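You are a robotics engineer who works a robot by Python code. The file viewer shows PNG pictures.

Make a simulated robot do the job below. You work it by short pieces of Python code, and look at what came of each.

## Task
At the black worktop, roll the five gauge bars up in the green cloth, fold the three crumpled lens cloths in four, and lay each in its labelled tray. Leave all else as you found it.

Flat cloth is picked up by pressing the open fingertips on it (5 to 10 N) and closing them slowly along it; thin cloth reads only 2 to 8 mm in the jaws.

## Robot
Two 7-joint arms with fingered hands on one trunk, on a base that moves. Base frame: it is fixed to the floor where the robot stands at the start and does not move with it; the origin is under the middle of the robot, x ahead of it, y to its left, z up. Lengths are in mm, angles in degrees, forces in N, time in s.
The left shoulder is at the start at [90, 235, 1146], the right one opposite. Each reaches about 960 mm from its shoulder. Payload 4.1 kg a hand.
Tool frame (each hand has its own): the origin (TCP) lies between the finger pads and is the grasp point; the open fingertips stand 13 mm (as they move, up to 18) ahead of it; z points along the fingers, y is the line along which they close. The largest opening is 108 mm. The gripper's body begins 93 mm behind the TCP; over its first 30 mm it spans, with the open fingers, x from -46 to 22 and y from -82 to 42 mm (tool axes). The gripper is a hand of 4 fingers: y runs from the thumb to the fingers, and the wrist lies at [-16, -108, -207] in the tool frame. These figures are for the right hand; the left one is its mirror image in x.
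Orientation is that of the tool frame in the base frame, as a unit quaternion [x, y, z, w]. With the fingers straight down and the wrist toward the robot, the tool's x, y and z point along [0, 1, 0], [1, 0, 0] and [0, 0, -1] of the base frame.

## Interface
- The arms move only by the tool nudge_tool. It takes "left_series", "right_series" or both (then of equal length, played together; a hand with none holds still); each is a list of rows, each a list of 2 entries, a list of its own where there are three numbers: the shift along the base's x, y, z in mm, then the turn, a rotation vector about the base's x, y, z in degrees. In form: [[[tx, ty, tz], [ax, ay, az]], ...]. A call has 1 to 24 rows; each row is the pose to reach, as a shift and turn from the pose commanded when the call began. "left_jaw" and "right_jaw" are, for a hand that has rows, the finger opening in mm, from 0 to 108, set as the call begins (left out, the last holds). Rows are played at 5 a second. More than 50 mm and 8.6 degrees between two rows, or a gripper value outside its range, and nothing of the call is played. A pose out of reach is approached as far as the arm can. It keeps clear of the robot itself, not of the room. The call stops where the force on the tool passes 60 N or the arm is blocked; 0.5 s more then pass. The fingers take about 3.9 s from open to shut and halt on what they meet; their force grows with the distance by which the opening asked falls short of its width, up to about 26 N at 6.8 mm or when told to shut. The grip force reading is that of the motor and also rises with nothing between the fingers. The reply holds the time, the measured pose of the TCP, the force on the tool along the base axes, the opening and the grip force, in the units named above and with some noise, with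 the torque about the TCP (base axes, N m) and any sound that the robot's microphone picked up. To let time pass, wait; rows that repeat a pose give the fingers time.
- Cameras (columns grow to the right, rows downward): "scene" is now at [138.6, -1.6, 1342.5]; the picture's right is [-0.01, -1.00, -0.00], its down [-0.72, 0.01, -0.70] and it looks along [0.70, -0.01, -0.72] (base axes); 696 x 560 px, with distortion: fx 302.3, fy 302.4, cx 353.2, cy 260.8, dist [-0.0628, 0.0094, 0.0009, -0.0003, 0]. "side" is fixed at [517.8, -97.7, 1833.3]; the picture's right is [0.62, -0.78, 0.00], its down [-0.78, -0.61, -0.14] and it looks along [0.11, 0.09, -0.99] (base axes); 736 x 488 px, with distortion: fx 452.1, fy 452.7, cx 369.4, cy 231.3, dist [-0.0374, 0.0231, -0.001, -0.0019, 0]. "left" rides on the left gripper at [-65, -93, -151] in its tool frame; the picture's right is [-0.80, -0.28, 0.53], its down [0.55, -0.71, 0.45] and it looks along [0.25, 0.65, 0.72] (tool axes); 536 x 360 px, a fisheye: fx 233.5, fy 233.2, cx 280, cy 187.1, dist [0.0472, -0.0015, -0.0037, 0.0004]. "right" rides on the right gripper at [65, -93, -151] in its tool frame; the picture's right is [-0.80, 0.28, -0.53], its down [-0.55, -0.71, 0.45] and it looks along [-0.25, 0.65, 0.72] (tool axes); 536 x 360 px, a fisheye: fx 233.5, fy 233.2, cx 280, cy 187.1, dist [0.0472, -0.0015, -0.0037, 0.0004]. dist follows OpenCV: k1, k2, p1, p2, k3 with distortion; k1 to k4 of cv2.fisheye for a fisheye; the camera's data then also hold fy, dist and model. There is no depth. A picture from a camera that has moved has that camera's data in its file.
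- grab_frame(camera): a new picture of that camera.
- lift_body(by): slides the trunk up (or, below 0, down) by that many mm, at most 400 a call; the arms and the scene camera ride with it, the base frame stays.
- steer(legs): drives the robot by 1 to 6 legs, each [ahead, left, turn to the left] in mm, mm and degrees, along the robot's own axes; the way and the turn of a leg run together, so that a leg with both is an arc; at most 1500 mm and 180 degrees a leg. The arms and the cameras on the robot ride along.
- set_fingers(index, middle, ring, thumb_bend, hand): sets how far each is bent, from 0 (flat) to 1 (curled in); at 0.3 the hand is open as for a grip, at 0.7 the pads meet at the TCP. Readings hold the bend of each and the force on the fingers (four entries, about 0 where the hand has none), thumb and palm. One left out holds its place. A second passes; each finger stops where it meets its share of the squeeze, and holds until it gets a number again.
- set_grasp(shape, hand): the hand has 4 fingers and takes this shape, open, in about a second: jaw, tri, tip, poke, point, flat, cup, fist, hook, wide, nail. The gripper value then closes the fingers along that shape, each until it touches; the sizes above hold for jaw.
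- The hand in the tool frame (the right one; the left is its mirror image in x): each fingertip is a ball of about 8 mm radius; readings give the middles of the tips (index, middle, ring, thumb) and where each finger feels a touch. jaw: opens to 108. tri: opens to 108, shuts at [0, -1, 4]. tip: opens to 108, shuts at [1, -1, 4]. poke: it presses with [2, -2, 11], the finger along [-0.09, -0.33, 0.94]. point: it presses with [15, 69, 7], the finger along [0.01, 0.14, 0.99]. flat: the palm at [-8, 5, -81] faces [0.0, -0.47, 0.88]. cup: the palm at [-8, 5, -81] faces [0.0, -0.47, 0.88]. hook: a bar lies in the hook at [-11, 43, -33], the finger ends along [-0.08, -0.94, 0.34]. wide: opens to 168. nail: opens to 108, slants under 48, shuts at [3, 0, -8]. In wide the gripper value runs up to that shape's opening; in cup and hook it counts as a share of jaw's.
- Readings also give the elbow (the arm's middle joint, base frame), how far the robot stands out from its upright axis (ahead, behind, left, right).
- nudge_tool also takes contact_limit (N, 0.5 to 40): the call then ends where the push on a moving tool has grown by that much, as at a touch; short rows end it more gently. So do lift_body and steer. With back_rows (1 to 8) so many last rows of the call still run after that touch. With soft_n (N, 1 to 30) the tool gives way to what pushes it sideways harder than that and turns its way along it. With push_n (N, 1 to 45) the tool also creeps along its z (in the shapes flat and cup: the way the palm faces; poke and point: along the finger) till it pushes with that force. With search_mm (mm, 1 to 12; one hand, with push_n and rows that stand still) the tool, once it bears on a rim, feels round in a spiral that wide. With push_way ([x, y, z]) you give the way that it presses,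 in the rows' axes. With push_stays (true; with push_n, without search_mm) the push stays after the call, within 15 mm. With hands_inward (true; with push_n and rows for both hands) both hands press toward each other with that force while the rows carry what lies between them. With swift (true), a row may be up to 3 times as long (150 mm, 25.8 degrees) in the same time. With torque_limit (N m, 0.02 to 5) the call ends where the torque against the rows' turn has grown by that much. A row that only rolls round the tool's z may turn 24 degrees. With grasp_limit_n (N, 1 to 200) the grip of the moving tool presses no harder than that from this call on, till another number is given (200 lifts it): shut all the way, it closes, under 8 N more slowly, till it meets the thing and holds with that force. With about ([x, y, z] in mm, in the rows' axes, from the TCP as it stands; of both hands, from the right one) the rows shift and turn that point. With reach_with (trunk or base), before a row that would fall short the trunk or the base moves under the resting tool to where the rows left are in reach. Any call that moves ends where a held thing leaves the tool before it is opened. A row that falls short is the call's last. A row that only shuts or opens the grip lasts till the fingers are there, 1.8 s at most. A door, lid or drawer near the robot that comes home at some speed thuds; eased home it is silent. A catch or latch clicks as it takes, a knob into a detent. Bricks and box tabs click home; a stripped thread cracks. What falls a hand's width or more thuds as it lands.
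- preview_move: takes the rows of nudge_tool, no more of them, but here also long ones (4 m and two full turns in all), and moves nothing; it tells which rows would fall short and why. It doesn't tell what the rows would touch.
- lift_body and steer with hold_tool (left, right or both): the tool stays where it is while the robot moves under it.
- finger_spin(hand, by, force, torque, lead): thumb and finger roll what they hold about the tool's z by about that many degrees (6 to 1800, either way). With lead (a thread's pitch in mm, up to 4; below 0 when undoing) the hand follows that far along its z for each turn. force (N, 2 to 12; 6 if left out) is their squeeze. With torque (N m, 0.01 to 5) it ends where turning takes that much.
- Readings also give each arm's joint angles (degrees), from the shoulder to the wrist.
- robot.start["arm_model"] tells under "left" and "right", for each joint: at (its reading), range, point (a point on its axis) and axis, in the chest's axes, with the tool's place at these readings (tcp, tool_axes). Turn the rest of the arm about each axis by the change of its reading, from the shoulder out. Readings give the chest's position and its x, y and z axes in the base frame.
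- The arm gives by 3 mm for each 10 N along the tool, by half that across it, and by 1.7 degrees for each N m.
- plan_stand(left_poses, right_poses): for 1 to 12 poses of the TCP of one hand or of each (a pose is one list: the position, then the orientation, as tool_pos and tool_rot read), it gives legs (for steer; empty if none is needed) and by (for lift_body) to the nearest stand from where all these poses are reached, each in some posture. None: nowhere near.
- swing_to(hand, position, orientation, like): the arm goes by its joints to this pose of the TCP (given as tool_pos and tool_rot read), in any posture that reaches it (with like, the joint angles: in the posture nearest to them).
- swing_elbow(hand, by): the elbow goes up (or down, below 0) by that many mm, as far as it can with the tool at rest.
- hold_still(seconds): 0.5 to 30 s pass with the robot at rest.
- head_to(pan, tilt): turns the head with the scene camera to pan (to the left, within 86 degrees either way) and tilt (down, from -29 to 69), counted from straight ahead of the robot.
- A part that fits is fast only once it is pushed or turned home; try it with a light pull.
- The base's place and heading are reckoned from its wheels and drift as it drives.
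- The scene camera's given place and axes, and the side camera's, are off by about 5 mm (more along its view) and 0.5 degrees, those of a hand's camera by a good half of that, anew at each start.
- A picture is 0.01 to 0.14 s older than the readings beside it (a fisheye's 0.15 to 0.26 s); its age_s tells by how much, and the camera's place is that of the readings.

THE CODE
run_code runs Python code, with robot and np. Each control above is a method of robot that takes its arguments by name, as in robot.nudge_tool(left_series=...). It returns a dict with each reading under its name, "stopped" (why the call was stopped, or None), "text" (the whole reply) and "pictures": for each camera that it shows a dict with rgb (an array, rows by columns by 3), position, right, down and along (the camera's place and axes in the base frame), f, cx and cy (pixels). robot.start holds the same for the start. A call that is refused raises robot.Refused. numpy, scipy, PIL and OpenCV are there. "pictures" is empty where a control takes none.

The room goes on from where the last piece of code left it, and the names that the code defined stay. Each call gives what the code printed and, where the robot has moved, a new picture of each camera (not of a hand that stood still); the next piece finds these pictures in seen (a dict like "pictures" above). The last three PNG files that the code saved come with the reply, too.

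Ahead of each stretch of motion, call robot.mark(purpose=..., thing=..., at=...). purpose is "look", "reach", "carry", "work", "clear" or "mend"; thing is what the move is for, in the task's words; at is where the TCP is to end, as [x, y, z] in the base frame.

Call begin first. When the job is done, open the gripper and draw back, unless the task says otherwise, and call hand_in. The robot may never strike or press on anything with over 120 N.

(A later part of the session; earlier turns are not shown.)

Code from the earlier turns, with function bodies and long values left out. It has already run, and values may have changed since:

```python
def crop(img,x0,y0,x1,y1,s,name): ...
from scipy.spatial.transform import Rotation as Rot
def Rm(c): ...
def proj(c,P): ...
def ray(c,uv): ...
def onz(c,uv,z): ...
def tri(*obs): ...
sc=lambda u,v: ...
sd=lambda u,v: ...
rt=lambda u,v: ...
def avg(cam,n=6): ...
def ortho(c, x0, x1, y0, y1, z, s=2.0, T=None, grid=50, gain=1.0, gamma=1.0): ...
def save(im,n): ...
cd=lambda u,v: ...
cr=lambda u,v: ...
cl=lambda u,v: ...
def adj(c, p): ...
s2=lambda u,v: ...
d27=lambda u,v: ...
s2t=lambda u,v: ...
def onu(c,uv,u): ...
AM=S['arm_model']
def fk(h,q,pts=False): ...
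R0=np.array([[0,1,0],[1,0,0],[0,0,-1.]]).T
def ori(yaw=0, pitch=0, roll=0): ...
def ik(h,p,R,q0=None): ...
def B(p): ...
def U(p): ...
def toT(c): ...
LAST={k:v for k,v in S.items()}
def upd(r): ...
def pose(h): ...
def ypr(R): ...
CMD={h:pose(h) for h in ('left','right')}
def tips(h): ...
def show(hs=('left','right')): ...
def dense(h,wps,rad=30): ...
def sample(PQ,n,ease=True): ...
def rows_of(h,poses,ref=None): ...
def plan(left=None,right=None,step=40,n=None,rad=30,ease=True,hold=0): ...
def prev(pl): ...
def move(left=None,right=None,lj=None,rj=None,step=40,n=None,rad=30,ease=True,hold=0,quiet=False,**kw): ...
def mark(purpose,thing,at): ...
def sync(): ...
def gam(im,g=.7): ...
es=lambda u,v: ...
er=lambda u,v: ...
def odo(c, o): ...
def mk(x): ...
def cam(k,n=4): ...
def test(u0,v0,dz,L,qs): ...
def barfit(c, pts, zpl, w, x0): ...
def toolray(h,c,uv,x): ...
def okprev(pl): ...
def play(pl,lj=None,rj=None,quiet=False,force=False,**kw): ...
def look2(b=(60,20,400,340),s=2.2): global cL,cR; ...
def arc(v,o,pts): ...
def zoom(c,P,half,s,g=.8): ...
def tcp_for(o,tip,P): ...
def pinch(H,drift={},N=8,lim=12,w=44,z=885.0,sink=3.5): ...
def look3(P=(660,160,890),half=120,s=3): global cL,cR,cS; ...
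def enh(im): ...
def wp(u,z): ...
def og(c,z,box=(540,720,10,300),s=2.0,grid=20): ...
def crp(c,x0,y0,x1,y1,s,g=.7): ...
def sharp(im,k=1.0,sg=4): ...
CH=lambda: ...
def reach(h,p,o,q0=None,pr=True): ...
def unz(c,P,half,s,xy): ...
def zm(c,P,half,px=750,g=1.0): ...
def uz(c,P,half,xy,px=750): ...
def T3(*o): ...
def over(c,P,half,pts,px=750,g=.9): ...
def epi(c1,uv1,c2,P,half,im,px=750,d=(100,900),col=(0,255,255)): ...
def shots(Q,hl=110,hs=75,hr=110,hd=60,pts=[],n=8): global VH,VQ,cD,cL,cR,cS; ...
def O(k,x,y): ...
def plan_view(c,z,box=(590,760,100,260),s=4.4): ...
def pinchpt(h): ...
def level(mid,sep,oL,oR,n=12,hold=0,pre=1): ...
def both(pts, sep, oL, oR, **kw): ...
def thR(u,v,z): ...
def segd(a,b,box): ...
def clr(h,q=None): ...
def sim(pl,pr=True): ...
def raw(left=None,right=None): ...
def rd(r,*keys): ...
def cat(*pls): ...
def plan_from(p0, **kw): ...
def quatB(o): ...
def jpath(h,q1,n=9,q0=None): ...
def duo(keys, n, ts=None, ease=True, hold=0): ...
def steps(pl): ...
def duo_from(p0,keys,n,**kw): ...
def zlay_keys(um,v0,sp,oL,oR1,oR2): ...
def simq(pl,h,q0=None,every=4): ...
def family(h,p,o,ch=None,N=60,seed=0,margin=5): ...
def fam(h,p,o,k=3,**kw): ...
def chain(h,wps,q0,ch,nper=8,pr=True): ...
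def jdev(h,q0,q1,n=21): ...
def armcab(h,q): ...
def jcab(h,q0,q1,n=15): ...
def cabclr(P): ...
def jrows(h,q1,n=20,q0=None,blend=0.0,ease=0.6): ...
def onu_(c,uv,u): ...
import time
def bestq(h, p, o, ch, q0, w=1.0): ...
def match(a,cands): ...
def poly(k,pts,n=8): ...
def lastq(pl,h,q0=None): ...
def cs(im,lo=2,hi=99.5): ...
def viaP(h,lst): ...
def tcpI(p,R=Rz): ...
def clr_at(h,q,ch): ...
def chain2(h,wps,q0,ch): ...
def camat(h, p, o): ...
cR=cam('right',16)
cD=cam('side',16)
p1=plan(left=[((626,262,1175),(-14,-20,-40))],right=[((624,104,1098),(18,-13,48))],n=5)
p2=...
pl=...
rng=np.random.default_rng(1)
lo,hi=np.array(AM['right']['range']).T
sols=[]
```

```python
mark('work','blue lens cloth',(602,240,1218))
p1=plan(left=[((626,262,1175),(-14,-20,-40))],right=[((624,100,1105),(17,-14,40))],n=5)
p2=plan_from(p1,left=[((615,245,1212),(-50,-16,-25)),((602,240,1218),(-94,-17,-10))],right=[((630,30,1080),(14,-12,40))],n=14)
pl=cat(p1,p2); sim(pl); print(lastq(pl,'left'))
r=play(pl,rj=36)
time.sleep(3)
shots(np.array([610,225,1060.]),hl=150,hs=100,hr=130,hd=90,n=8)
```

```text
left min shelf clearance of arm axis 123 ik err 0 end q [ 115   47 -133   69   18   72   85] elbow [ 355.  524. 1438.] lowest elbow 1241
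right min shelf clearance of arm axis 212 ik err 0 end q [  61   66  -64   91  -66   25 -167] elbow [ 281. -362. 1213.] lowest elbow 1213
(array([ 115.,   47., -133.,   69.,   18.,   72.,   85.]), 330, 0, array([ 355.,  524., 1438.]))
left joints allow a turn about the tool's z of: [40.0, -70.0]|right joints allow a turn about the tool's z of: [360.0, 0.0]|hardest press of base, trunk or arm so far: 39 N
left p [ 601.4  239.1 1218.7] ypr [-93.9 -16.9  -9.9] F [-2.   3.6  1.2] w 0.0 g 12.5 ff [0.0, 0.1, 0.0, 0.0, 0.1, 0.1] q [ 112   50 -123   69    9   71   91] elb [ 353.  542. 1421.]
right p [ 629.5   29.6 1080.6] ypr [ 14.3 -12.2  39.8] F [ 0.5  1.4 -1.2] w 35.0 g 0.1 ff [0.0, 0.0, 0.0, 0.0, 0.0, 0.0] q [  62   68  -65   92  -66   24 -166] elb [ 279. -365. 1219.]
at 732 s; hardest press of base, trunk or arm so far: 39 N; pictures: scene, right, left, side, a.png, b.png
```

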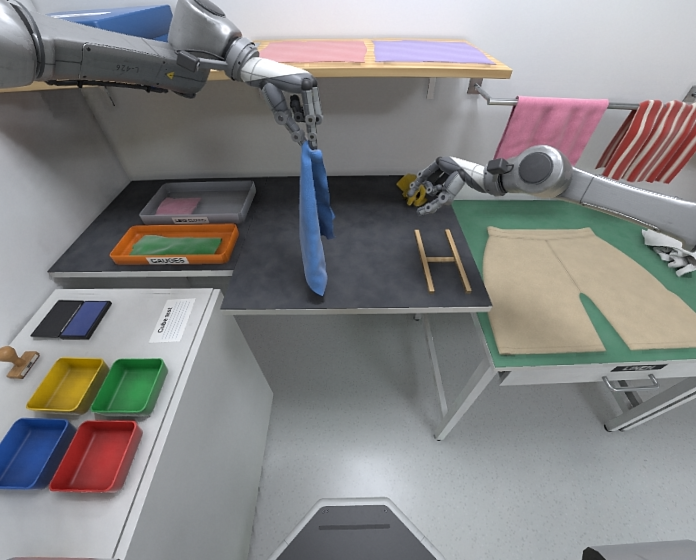

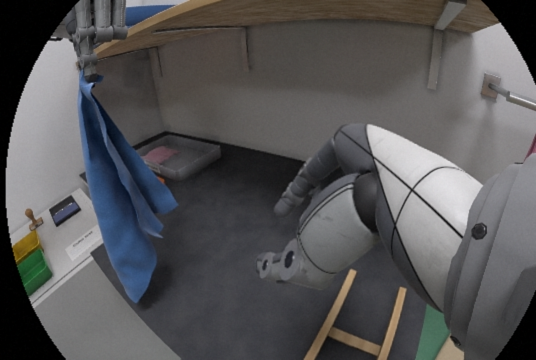

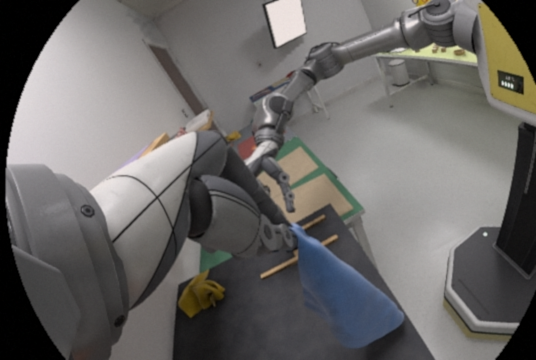

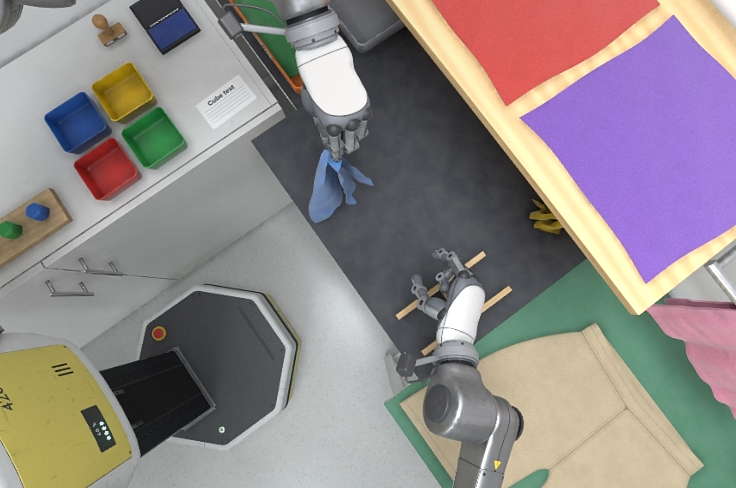

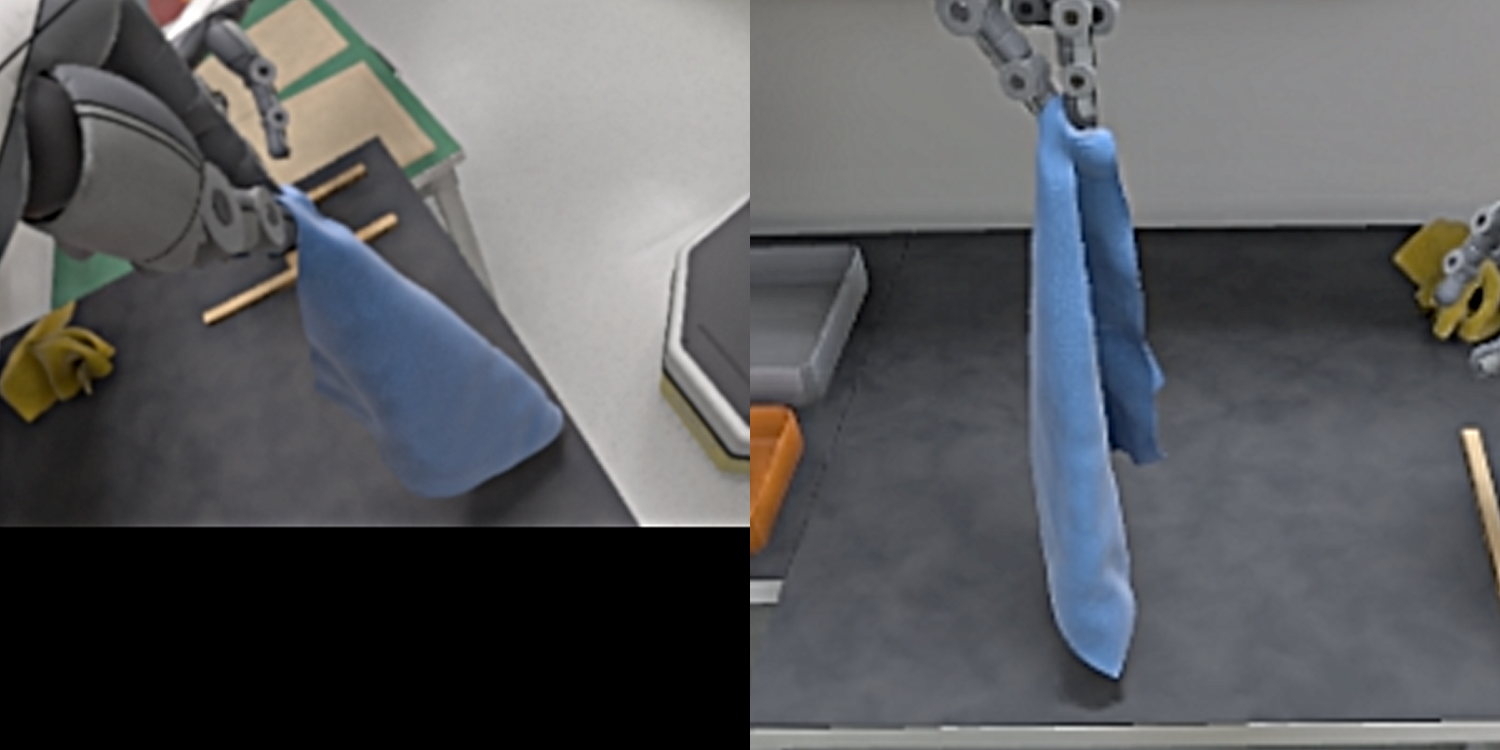

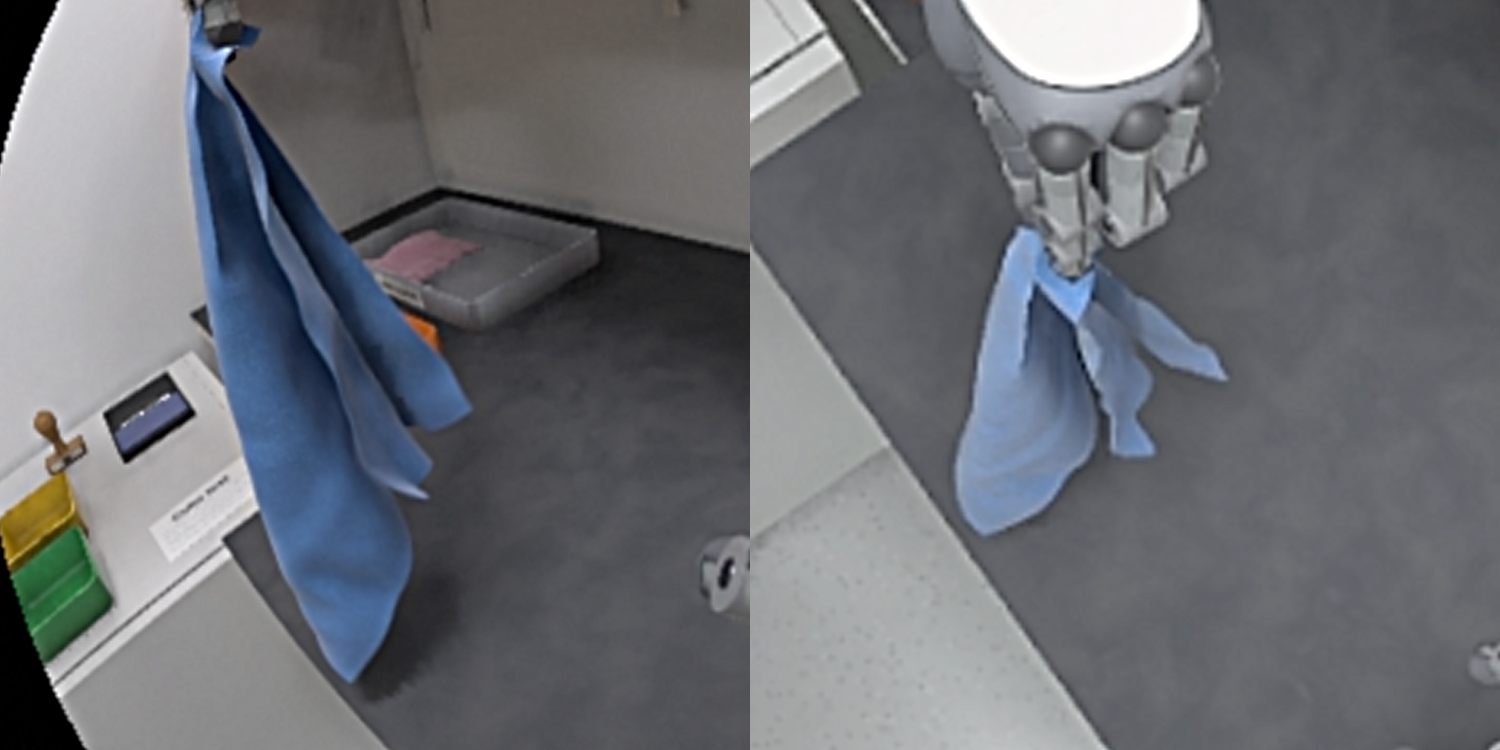

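```python
W1=T3(O('R',470,410),O('D',1228,380),O('S',1165,380))
W2=T3(O('R',428,497),O('D',1155,455),O('S',1165,457))
T3(O('R',352,682),O('D',985,535),O('S',1117,678))
P=pinchpt('left'); print(P,np.linalg.norm(W1-P),np.linalg.norm(W2-P))
shots(P+[0,0,-20],hl=45,hs=25,hr=35,hd=28,n=16)
```

```text
[ 645.2  205.2 1027.9] [4.8 3.8 1.4]
[ 604.1  202.9 1002.8] [2.7 3.3 2.5]
[520.3 236.  903.7] [2.5 3.3 1.2]
[ 601.3  239.9 1213.9] 194.29871473875968 214.3857595473152
at 732 s; hardest press of base, trunk or arm so far: 39 N; pictures: a.png, b.png
```

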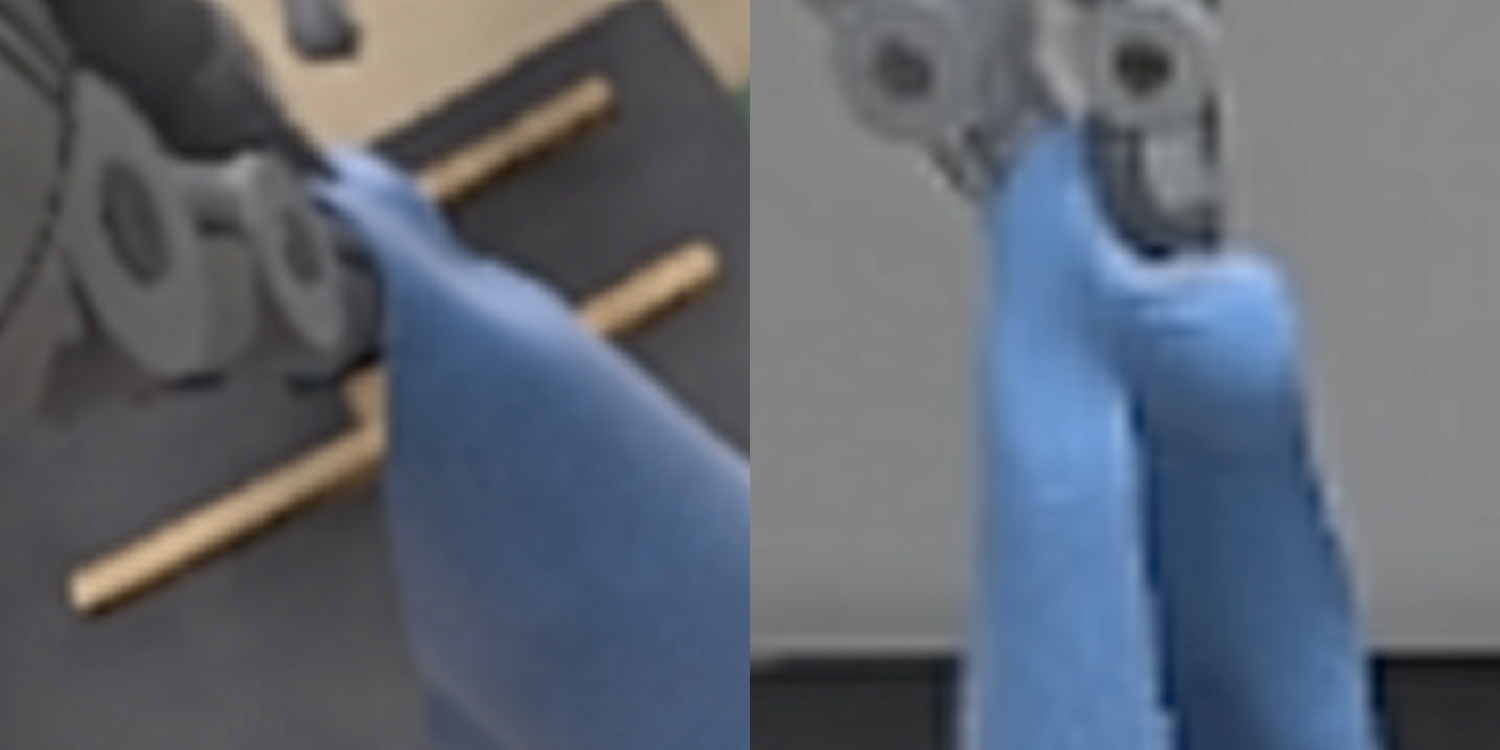

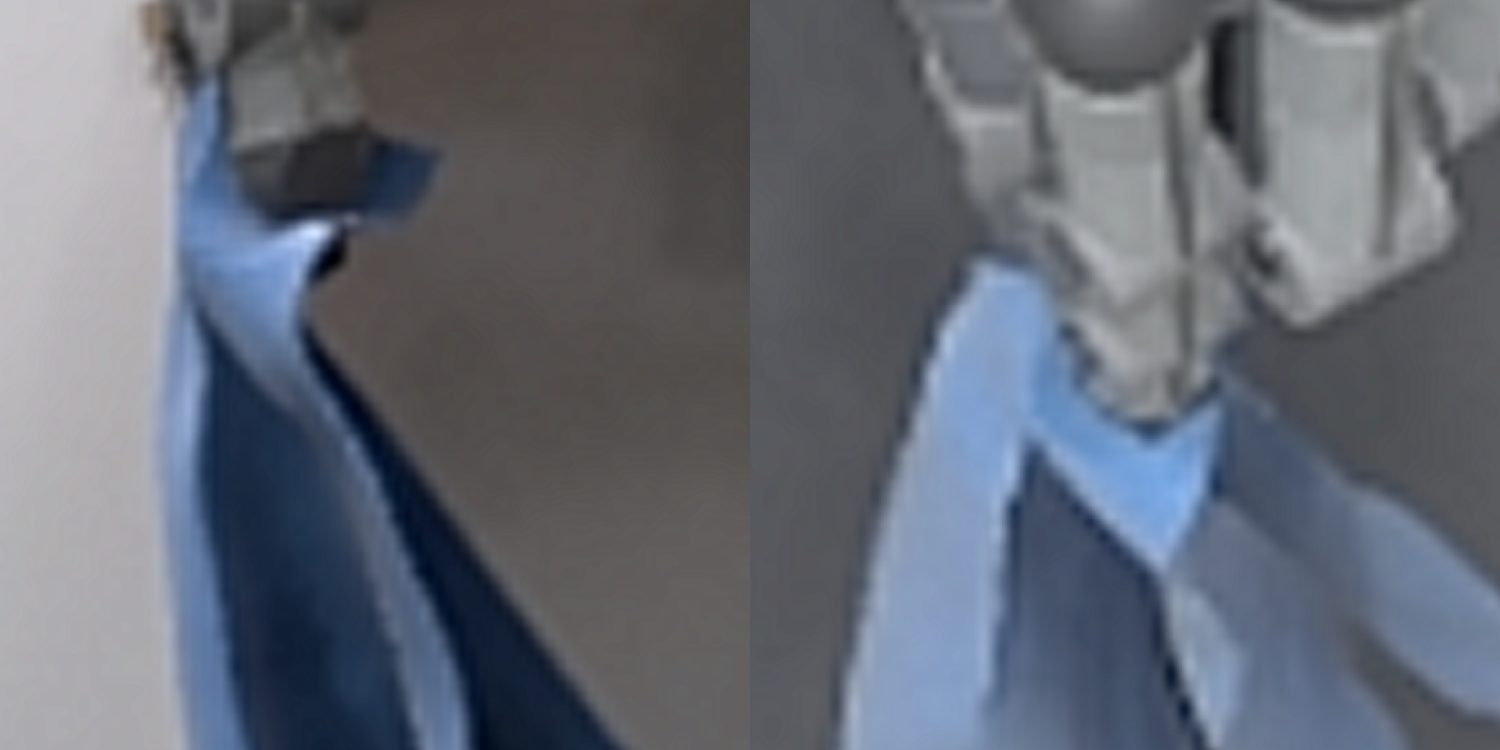

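```python
shots(np.array([610,208,1020.]),hl=60,hs=32,hr=45,hd=34,n=20)
```

```text
at 732 s; hardest press of base, trunk or arm so far: 39 N; pictures: a.png, b.png
```

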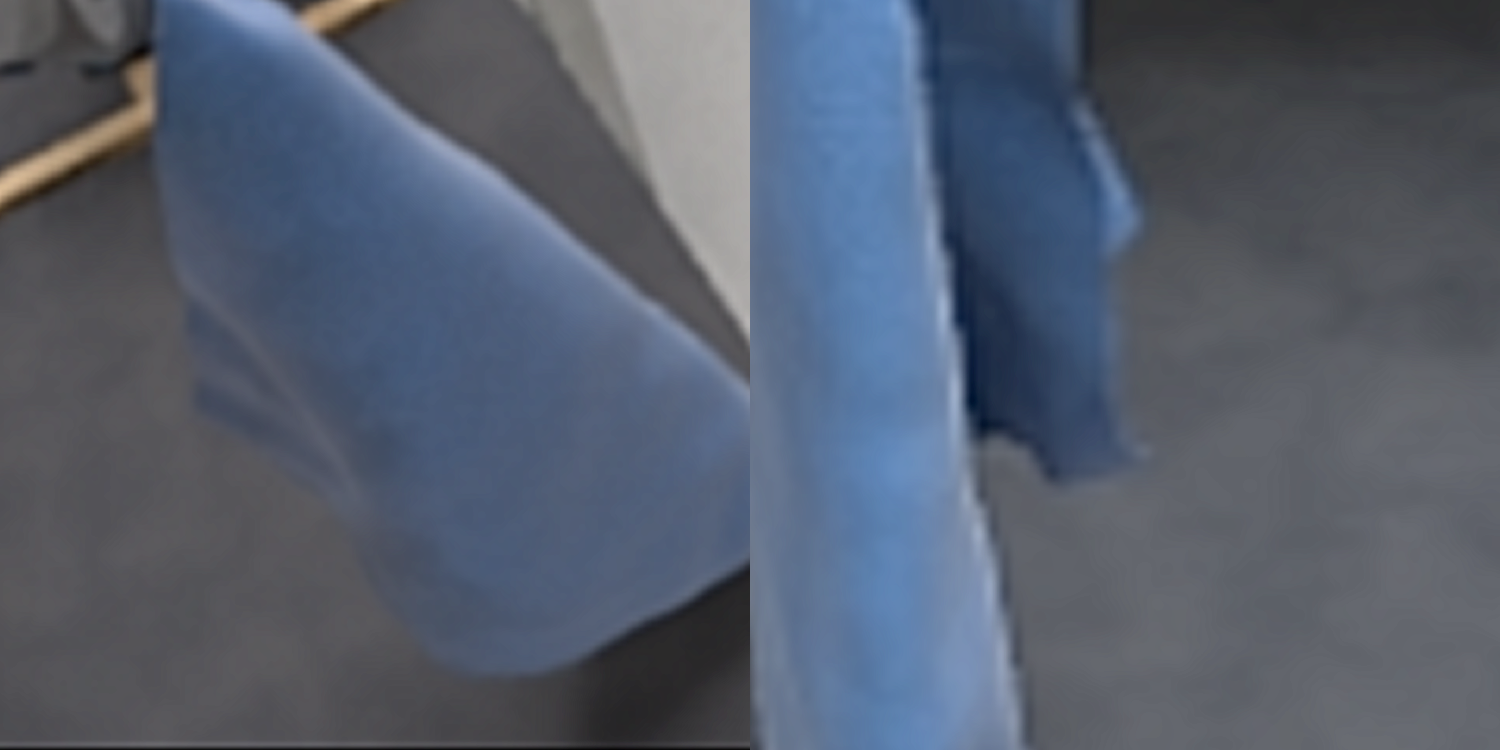

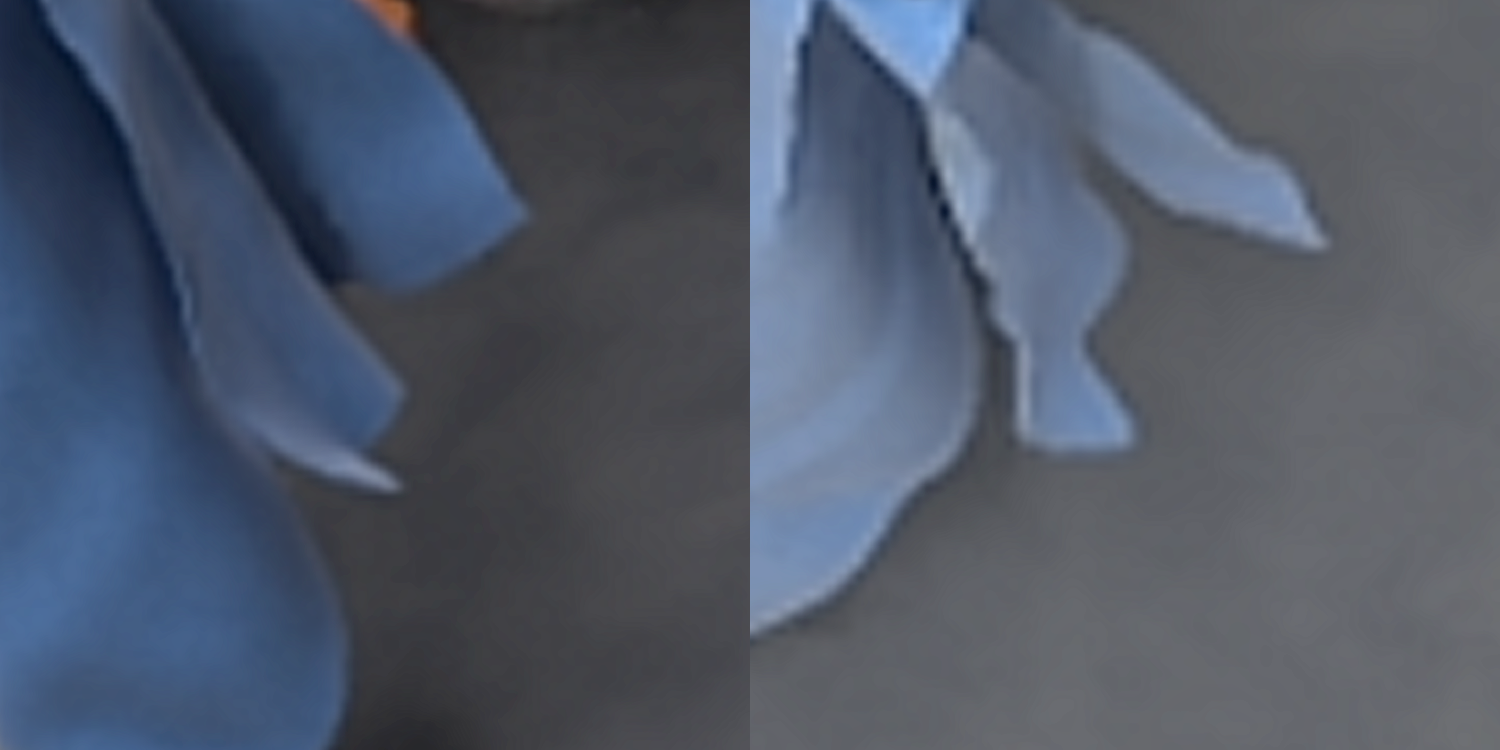

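```python
T3(O('R',403,490),O('D',1135,443),O('S',1150,455))
H1=poly('R',[(403,490),(300,468),(250,440),(205,395),(185,290),(130,160),(50,10)])
H2=poly('R',[(403,490),(350,452),(300,440),(255,425)])
H3=poly('R',[(340,450),(375,445),(405,395),(330,290)])
HS=poly('S',[(1150,455),(1055,482),(1030,450),(985,428)])
HS2=poly('S',[(1150,455),(1120,425),(1110,300),(1100,230),(1075,100)])
for p in [(1080,446),(1020,443),(1020,390),(1015,340),(985,270),(940,140)]: print('h1',p,match(O('D',*p),H1),match(O('D',*p),HS),match(O('D',*p),HS2))
for p in [(1110,395),(1088,345),(1110,300),(1128,250)]: print('h2',p,match(O('D',*p),H2),match(O('D',*p),H3),match(O('D',*p),HS),match(O('D',*p),HS2))
print('W1'); T3(O('R',530,213),O('D',1328,245),O('S',1142,220))
print(cR['position'],cD['position'])
```

```text
[ 605.5  202.4 1002.7] [1.7 1.8 1.9]
h1 (1080, 446) (array([ 597.8,  204.8, 1008.5]), np.float64(0.3), 4) (array([ 597.7,  203.8, 1010.9]), np.float64(0.4), 0) (array([ 597.7,  204.1, 1011.8]), np.float64(0.0), 1)
h1 (1020, 443) (array([ 585.9,  200.6, 1061.3]), np.float64(0.0), 33) (array([ 589.5,  209.6, 1015.6]), np.float64(0.1), 3) (array([ 588.7,  207.8, 1025.8]), np.float64(0.1), 8)
h1 (1020, 390) (array([ 596.2,  219.5, 1003.1]), np.float64(0.4), 7) (array([ 595.5,  218.9, 1007.2]), np.float64(0.1), 7) (array([ 591.2,  208.6, 1056.5]), np.float64(0.0), 18)
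h1 (1015, 340) (array([601.1, 229.3, 993. ]), np.float64(0.1), 6) (array([ 599.5,  225.5, 1010. ]), np.float64(0.2), 15) (array([ 593. ,  210.6, 1080.5]), np.float64(0.1), 28)
h1 (985, 270) (array([605.6, 245.2, 980.2]), np.float64(0.4), 6) (array([ 601.7,  235.2, 1014.5]), np.float64(2.2), 23) (array([ 594.2,  215.7, 1091. ]), np.float64(4.0), 31)
h1 (940, 140) (array([614.8, 275.2, 956. ]), np.float64(0.1), 6) (array([ 607.1,  246.5, 1013.9]), np.float64(13.4), 23) (array([ 598.9,  225.8, 1091.2]), np.float64(14.2), 31)
h2 (1110, 395) (array([608. , 212. , 993.6]), np.float64(0.8), 0) (array([ 607.2,  208.8, 1009. ]), np.float64(0.0), 10) (array([608.1, 210.9, 999.4]), np.float64(0.2), 3) (array([ 607.1,  208.7, 1009.4]), np.float64(0.0), 7)
h2 (1088, 345) (array([611.3, 223.2, 984.1]), np.float64(0.3), 0) (array([610. , 220. , 999.3]), np.float64(0.1), 9) (array([610.6, 220.8, 994.1]), np.float64(0.3), 7) (array([ 605.1,  209.9, 1047.7]), np.float64(0.1), 19)
h2 (1110, 300) (array([616.8, 229.6, 978. ]), np.float64(3.4), 0) (array([ 615.7,  220.5, 1016.9]), np.float64(0.0), 20) (array([618.7, 226. , 990.3]), np.float64(0.1), 12) (array([ 610.8,  211.4, 1060.4]), np.float64(0.1), 26)
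h2 (1128, 250) (array([622.5, 237.4, 970.9]), np.float64(6.4), 0) (array([624. , 231.2, 994.2]), np.float64(1.9), 16) (array([626.4, 231.8, 989.9]), np.float64(0.2), 19) (array([ 616.2,  213.5, 1074.2]), np.float64(0.2), 31)
W1
[ 647.5  205.6 1028.6] [1.5 1.8 0.8]
[ 519.7  -45.7 1214.1] [ 524.3   48.8 1831.7]
at 732 s; hardest press of base, trunk or arm so far: 39 N; pictures: none, as the robot has not moved
```

```python
oW=(-12,-20,76); PW=np.array([600.5,214,1006.])
def allsol(h,p,o,n=50):
    lo,hi=np.array(AM[h]['range']).T; S=[]
    for i in range(n):
        q,e=ik(h,np.array(p,float)-CH(),ori(*o),lo+(hi-lo)*rng.random(7))
        if e<1: S.append((q.round().astype(int),(fk(h,q,True)[2][3]+CH()).round()))
    for s in sorted(S,key=lambda s:s[1][2]): print(*s)
allsol('right',PW,oW,40)
print('final'); allsol('right',(710,155,1118),(70,-34,16),30)
```

```text
[ 15   0 -22 109  25 -31  51] [146. -58. 872.]
[ 14  -5 -17 109  30 -36  41] [137. -25. 872.]
[ 14  -6 -16 110  31 -37  39] [136. -18. 872.]
[ 14  -2 -20 109  27 -33  47] [142. -44. 872.]
[ 17   8 -30 107  14 -25  69] [ 164. -105.  879.]
[ 13 -16  -7 110  35 -45  26] [127.  39. 883.]
[ 19  12 -33 105   7 -22  79] [ 173. -125.  886.]
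[ 19  13 -34 105   6 -21  82] [ 175. -130.  887.]
[ 13 -20  -3 110  36 -49  21] [125.  65. 891.]
[ 22  18 -39 102  -8 -18 101] [ 191. -158.  900.]
[ 22  18 -40 102 -11 -17 105] [ 194. -162.  903.]
[ 23  19 -41 101 -13 -17 107] [ 196. -166.  905.]
[ 23  19 -40 101 -13 -17 107] [ 196. -165.  905.]
[  24   20  -25   95 -131   16 -134] [ 206. -176.  914.]
[ 26  23 -45  98 -29 -15 128] [ 213. -189.  922.]
[ 26  24 -45  98 -32 -15 133] [ 217. -194.  926.]
[  26   23  -28   96 -140   15 -120] [ 219. -196.  928.]
[ 30  29 -50  95 -47 -15 154] [ 237. -217.  950.]
[  30   29  -34  100 -161   16  -92] [ 241. -224.  957.]
[  30   29  -34  100 -161   16  -92] [ 241. -224.  957.]
[ 43  40 -53 109 161  27 -39] [ 294. -264. 1036.]
[ 43  40 -53 109 161  27 -39] [ 294. -264. 1036.]
[ 43  40 -53 109 161  27 -39] [ 294. -264. 1036.]
[  47   41  -73   94  -63  -30 -169] [ 307. -260. 1050.]
[  47   41  -73   94  -63  -30 -169] [ 307. -260. 1050.]
[  47   41  -73   94  -63  -30 -169] [ 307. -260. 1051.]
[ 48  42 -61 110 154  32 -27] [ 312. -269. 1067.]
[  54   43  -81   94  -63  -35 -163] [ 327. -262. 1084.]
[ 57  44 -73 112 147  39 -13] [ 338. -266. 1113.]
[  82   40 -121   95  -54  -60 -140] [ 397. -202. 1228.]
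[  88   36 -130   95  -51  -65 -135] [ 407. -175. 1255.]
[  90   37 -117  112  143   67   24] [ 409. -167. 1272.]
final
[ 65   4  20  64  65 -96 -40] [ 389.  -32. 1099.]
[ 63  20  -9  65  92 -78 -36] [ 391. -126. 1110.]
[ 65  18  -7  38 -86  80 119] [ 398. -109. 1121.]
[  75   -7   48   60   38 -108  -51] [ 391.   37. 1141.]
[ 71  35 -42  63 125 -59 -44] [ 396. -191. 1187.]
[ 90  -9 111  56 161 111  88] [ 395.   69. 1207.]
[ 78  39 -58  60 143 -54 -52] [ 399. -197. 1234.]
[ 84  40 -97  54   8  53  94] [ 402. -192. 1253.]
[  90   40 -110   57   24   53   86] [ 403. -186. 1285.]
[  94   40 -117   59   32   53   81] [ 403. -179. 1303.]
[  94   40 -119   60   34   54   80] [ 403. -177. 1307.]
[  96   39 -123   60   38   54   78] [ 403. -171. 1316.]
[107   4 144  41 -52 -96 -90] [ 406.   27. 1325.]
[ 100   35 -113   46 -155  -59  -82] [ 408. -135. 1340.]
[ 101   35 -114   46 -155  -59  -82] [ 408. -134. 1340.]
[ 102   36 -135   63   52   58   71] [ 404. -148. 1342.]
[ 104   35 -140   63   57   60   69] [ 404. -137. 1352.]
[ 104   31 -129   43 -138  -64  -87] [ 409. -107. 1353.]
[ 105   34 -142   64   60   61   68] [ 405. -130. 1356.]
[ 106   28 -139   41 -129  -68  -89] [ 409.  -92. 1357.]
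at 732 s; hardest press of base, trunk or arm so far: 39 N; pictures: none, as the robot has not moved
```

```python
def jrows(h,q0,q1,n):
    out=[]
    for i in range(1,n+1):
        f_=i/n; f_=0.5*f_+0.5*f_*f_*(3-2*f_)
        T,R=fk(h,np.array(q0)+(np.array(q1)-np.array(q0))*f_); out.append((T+CH(),R))
    return out
q0=np.array(LAST['right_joint angles'],float)
PS_=PW-60*ori(*oW)[:,2]*np.array([1,1,0.3]); print(PS_)
q1,e=reach('right',PS_,oW,q0=[68,48,-100,95,-58,-45,-152])
rows=jrows('right',q0,q1,12)
for p,R in rows: print(p.round(),Rot.from_matrix(R@R0.T).as_euler('ZYX',degrees=True).round())
print(fk('right',q0)[0]+CH(),CMD['right'][0])
pl={'right':rows}; print(okprev(pl)); sim(pl)
pl2=cat(pl,plan_from(pl,right=[(PW,oW),((660,190,1060),(25,-25,55)),((710,155,1118),(70,-34,16))],n=12)); print(okprev(pl2)); sim(pl2)
```

```text
[ 583.5  158.1 1010.1]
r (np.float64(583.5398076978381), np.float64(158.08663756125006), np.float64(1010.0919799618279)) (-12, -20, 76) err   0 [  66   52 -101  100  -65  -46 -148] elb [ 339 -293 1170] wr [ 430  -19 1005]
[ 628.   35. 1081.] [ 12. -13.  41.]
[ 630.   49. 1074.] [ 11. -14.  44.]
[ 631.   65. 1065.] [  9. -16.  46.]
[ 631.   82. 1056.] [  6. -17.  50.]
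[ 629.   98. 1047.] [  4. -18.  53.]
[ 625.  113. 1039.] [  1. -19.  57.]
[ 619.  126. 1031.] [ -2. -19.  61.]
[ 612.  137. 1025.] [ -4. -20.  65.]
[ 604.  146. 1020.] [ -7. -20.  68.]
[ 596.  152. 1015.] [ -9. -20.  71.]
[ 589.  156. 1012.] [-11. -20.  74.]
[ 584.  158. 1010.] [-12. -20.  76.]
[ 625.4   24.8 1086.9] [ 630.   30. 1080.]
True
right min shelf clearance of arm axis 236 ik err 0 end q [  53   51  -82   99  -68  -35 -156] elbow [ 303. -309. 1108.] lowest elbow 1108
True
right min shelf clearance of arm axis 87 ik err 0 end q [ 103   33 -121   44 -146  -62  -85] elbow [ 408. -121. 1347.] lowest elbow 1097
at 732 s; hardest press of base, trunk or arm so far: 39 N; pictures: scene, side
```

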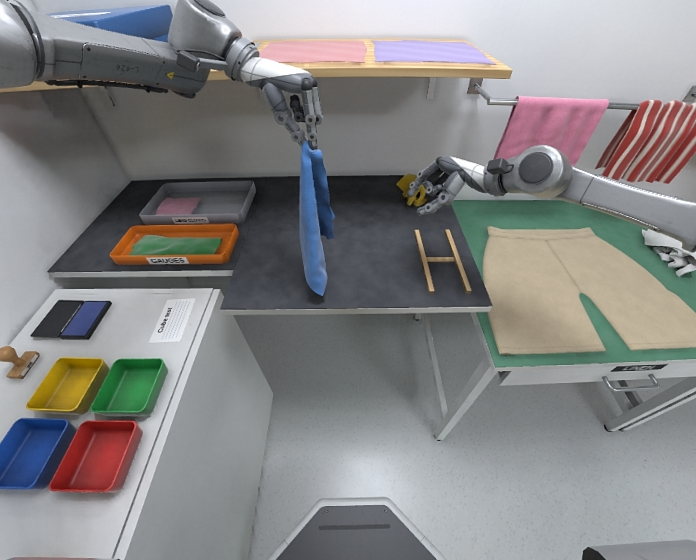

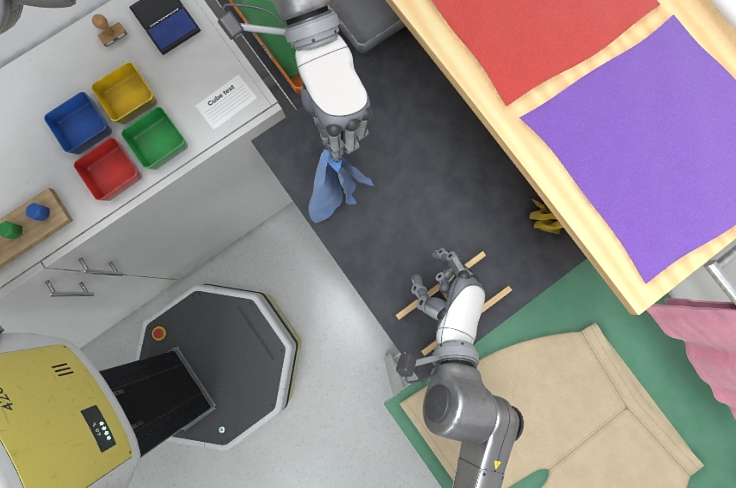

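```python
mark('reach','blue lens cloth',PW)
rows=[(p+np.array([4.6,5.2,-6.9])*(1-(i+1)/12),R) for i,(p,R) in enumerate(rows)]
r=play({'right':rows},rj=32)
time.sleep(2); print(tips('right'))
shots(np.array([600,200,1008.]),hl=60,hs=32,hr=65,hd=34,n=12)
```

```text
right joints allow a turn about the tool's z of: [110.0, -130.0]|hardest press of base, trunk or arm so far: 39 N
right p [ 582.8  158.  1010.2] ypr [-12.2 -20.1  75.8] F [ 1.5  1.4 -0.6] w 31.4 g 0.2 ff [0.0, 0.1, 0.0, 0.0, 0.0, 0.1] q [  59   53  -92  101  -66  -42 -154] elb [ 321. -305. 1141.]
[[ 604.8  158.1 1016.9]
 [ 567.5  109.1 1013.3]
 [ 566.8   96.1  997. ]
 [ 562.2  164.1  999.7]]
at 735 s; hardest press of base, trunk or arm so far: 39 N; pictures: scene, right, side, a.png, b.png
```

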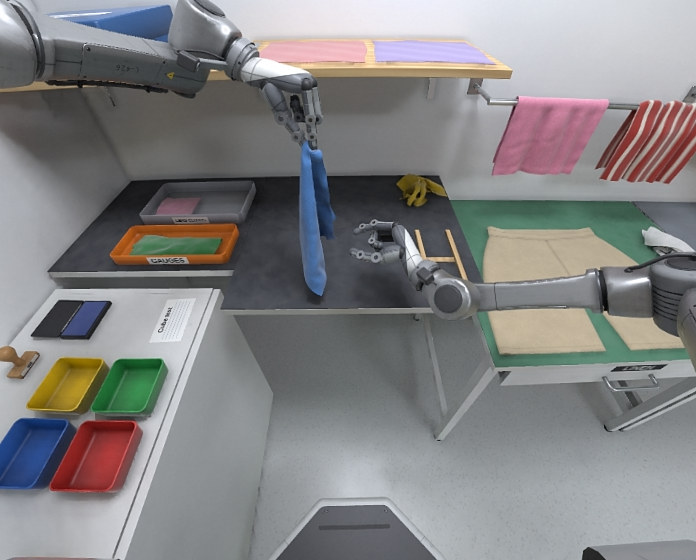

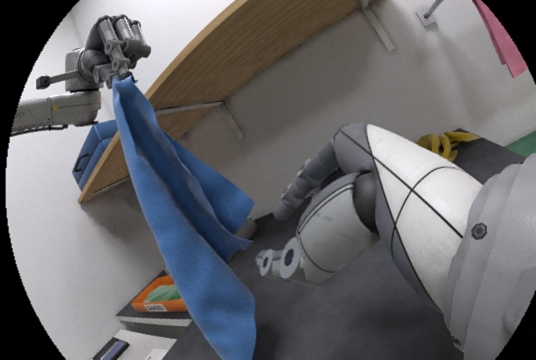

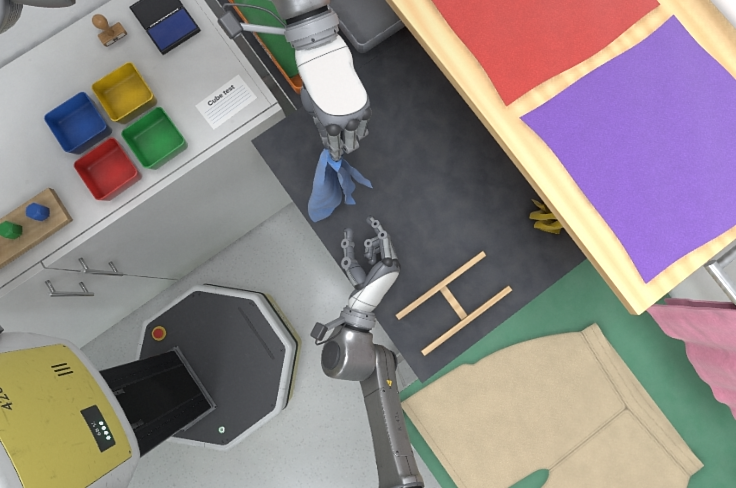

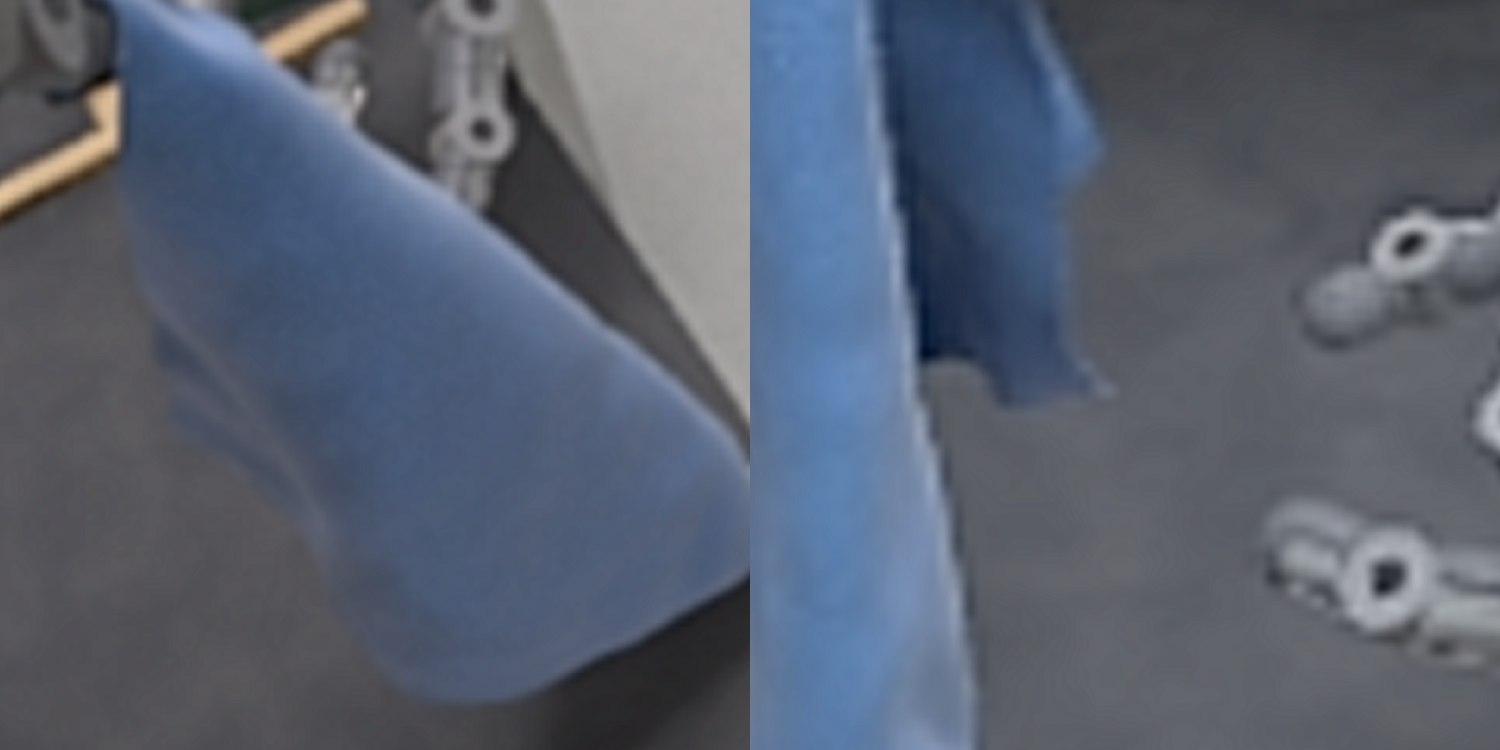

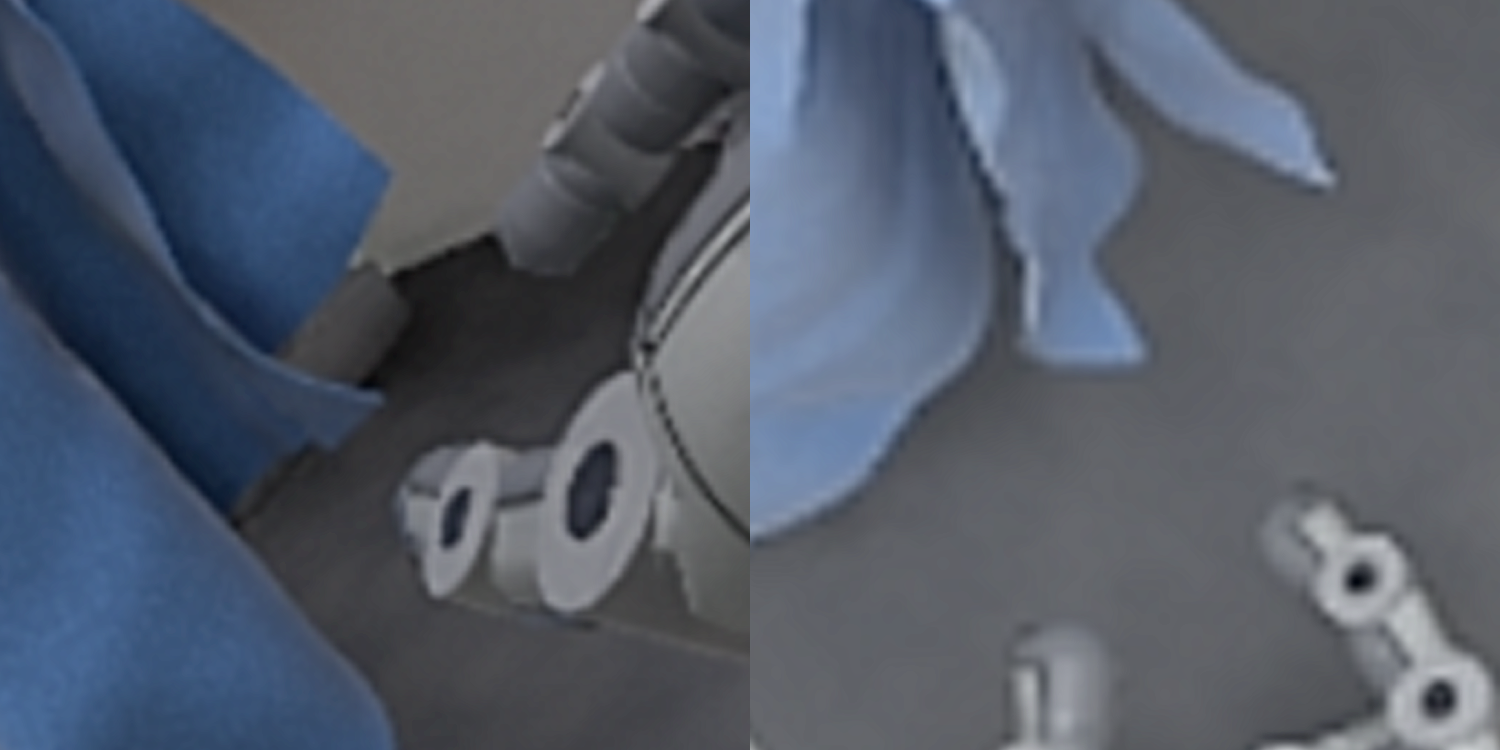

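```python
T3(O('R',385,398),O('D',1148,355),O('S',1116,390))
T3(O('R',333,449),O('D',1098,262),O('S',1005,408))
T3(O('R',225,345),O('D',1025,350),O('S',1070,345))
print('fingers',tips('right')[[0,3]])
T3(O('R',545,225),O('D',1300,540),O('S',1345,305))
T3(O('R',440,490),O('D',1065,665),O('S',1305,540))
```

```text
[ 604.4  202.6 1001.5] [1.8 1.7 0.9]
[607.7 223.2 993.9] [1.6 2.2 0.7]
[ 586.4  209.6 1027.1] [1.2 0.9 0.8]
fingers [[ 604.8  158.1 1016.9]
 [ 562.2  164.1  999.7]]
[ 606.   159.  1019.2] [1.  0.7 0.3]
[ 561.9  167.3 1003.2] [1.9 1.9 1.7]
at 735 s; hardest press of base, trunk or arm so far: 39 N; pictures: none, as the robot has not moved
```

```python
pl=plan(right=viaP('right',[((599,214,1004),oW)]),n=5)
r=play(pl,quiet=True)
mark('work','blue lens cloth',(599,211,1004))
r=play(raw(right=[CMD['right']]*7),rj=0,grasp_limit_n=12)
print(tips('right'),np.linalg.norm(pinchpt('left')-pinchpt('right')))
shots(np.array([600,210,1008.]),hl=60,hs=28,hr=55,hd=30,n=8)
```

```text
right joints allow a turn about the tool's z of: [110.0, -130.0]|hardest press of base, trunk or arm so far: 39 N
right p [ 598.3  210.1 1005.6] ypr [-12.2 -20.1  75.8] F [ 0.   1.8 -1.3] w 0.0 g 12.1 ff [0.0, 0.0, 0.0, 0.1, 0.1, 0.0] q [  61   45  -92   97  -60  -43 -158] elb [ 347. -261. 1126.]
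[[ 602.8  215.9 1011.4]
 [ 579.9  152.6 1009.9]
 [ 580.1  138.9  994.7]
 [ 591.   215.7 1002.5]] 211.5388553555145
at 740 s; hardest press of base, trunk or arm so far: 39 N; pictures: scene, right, side, a.png, b.png
```

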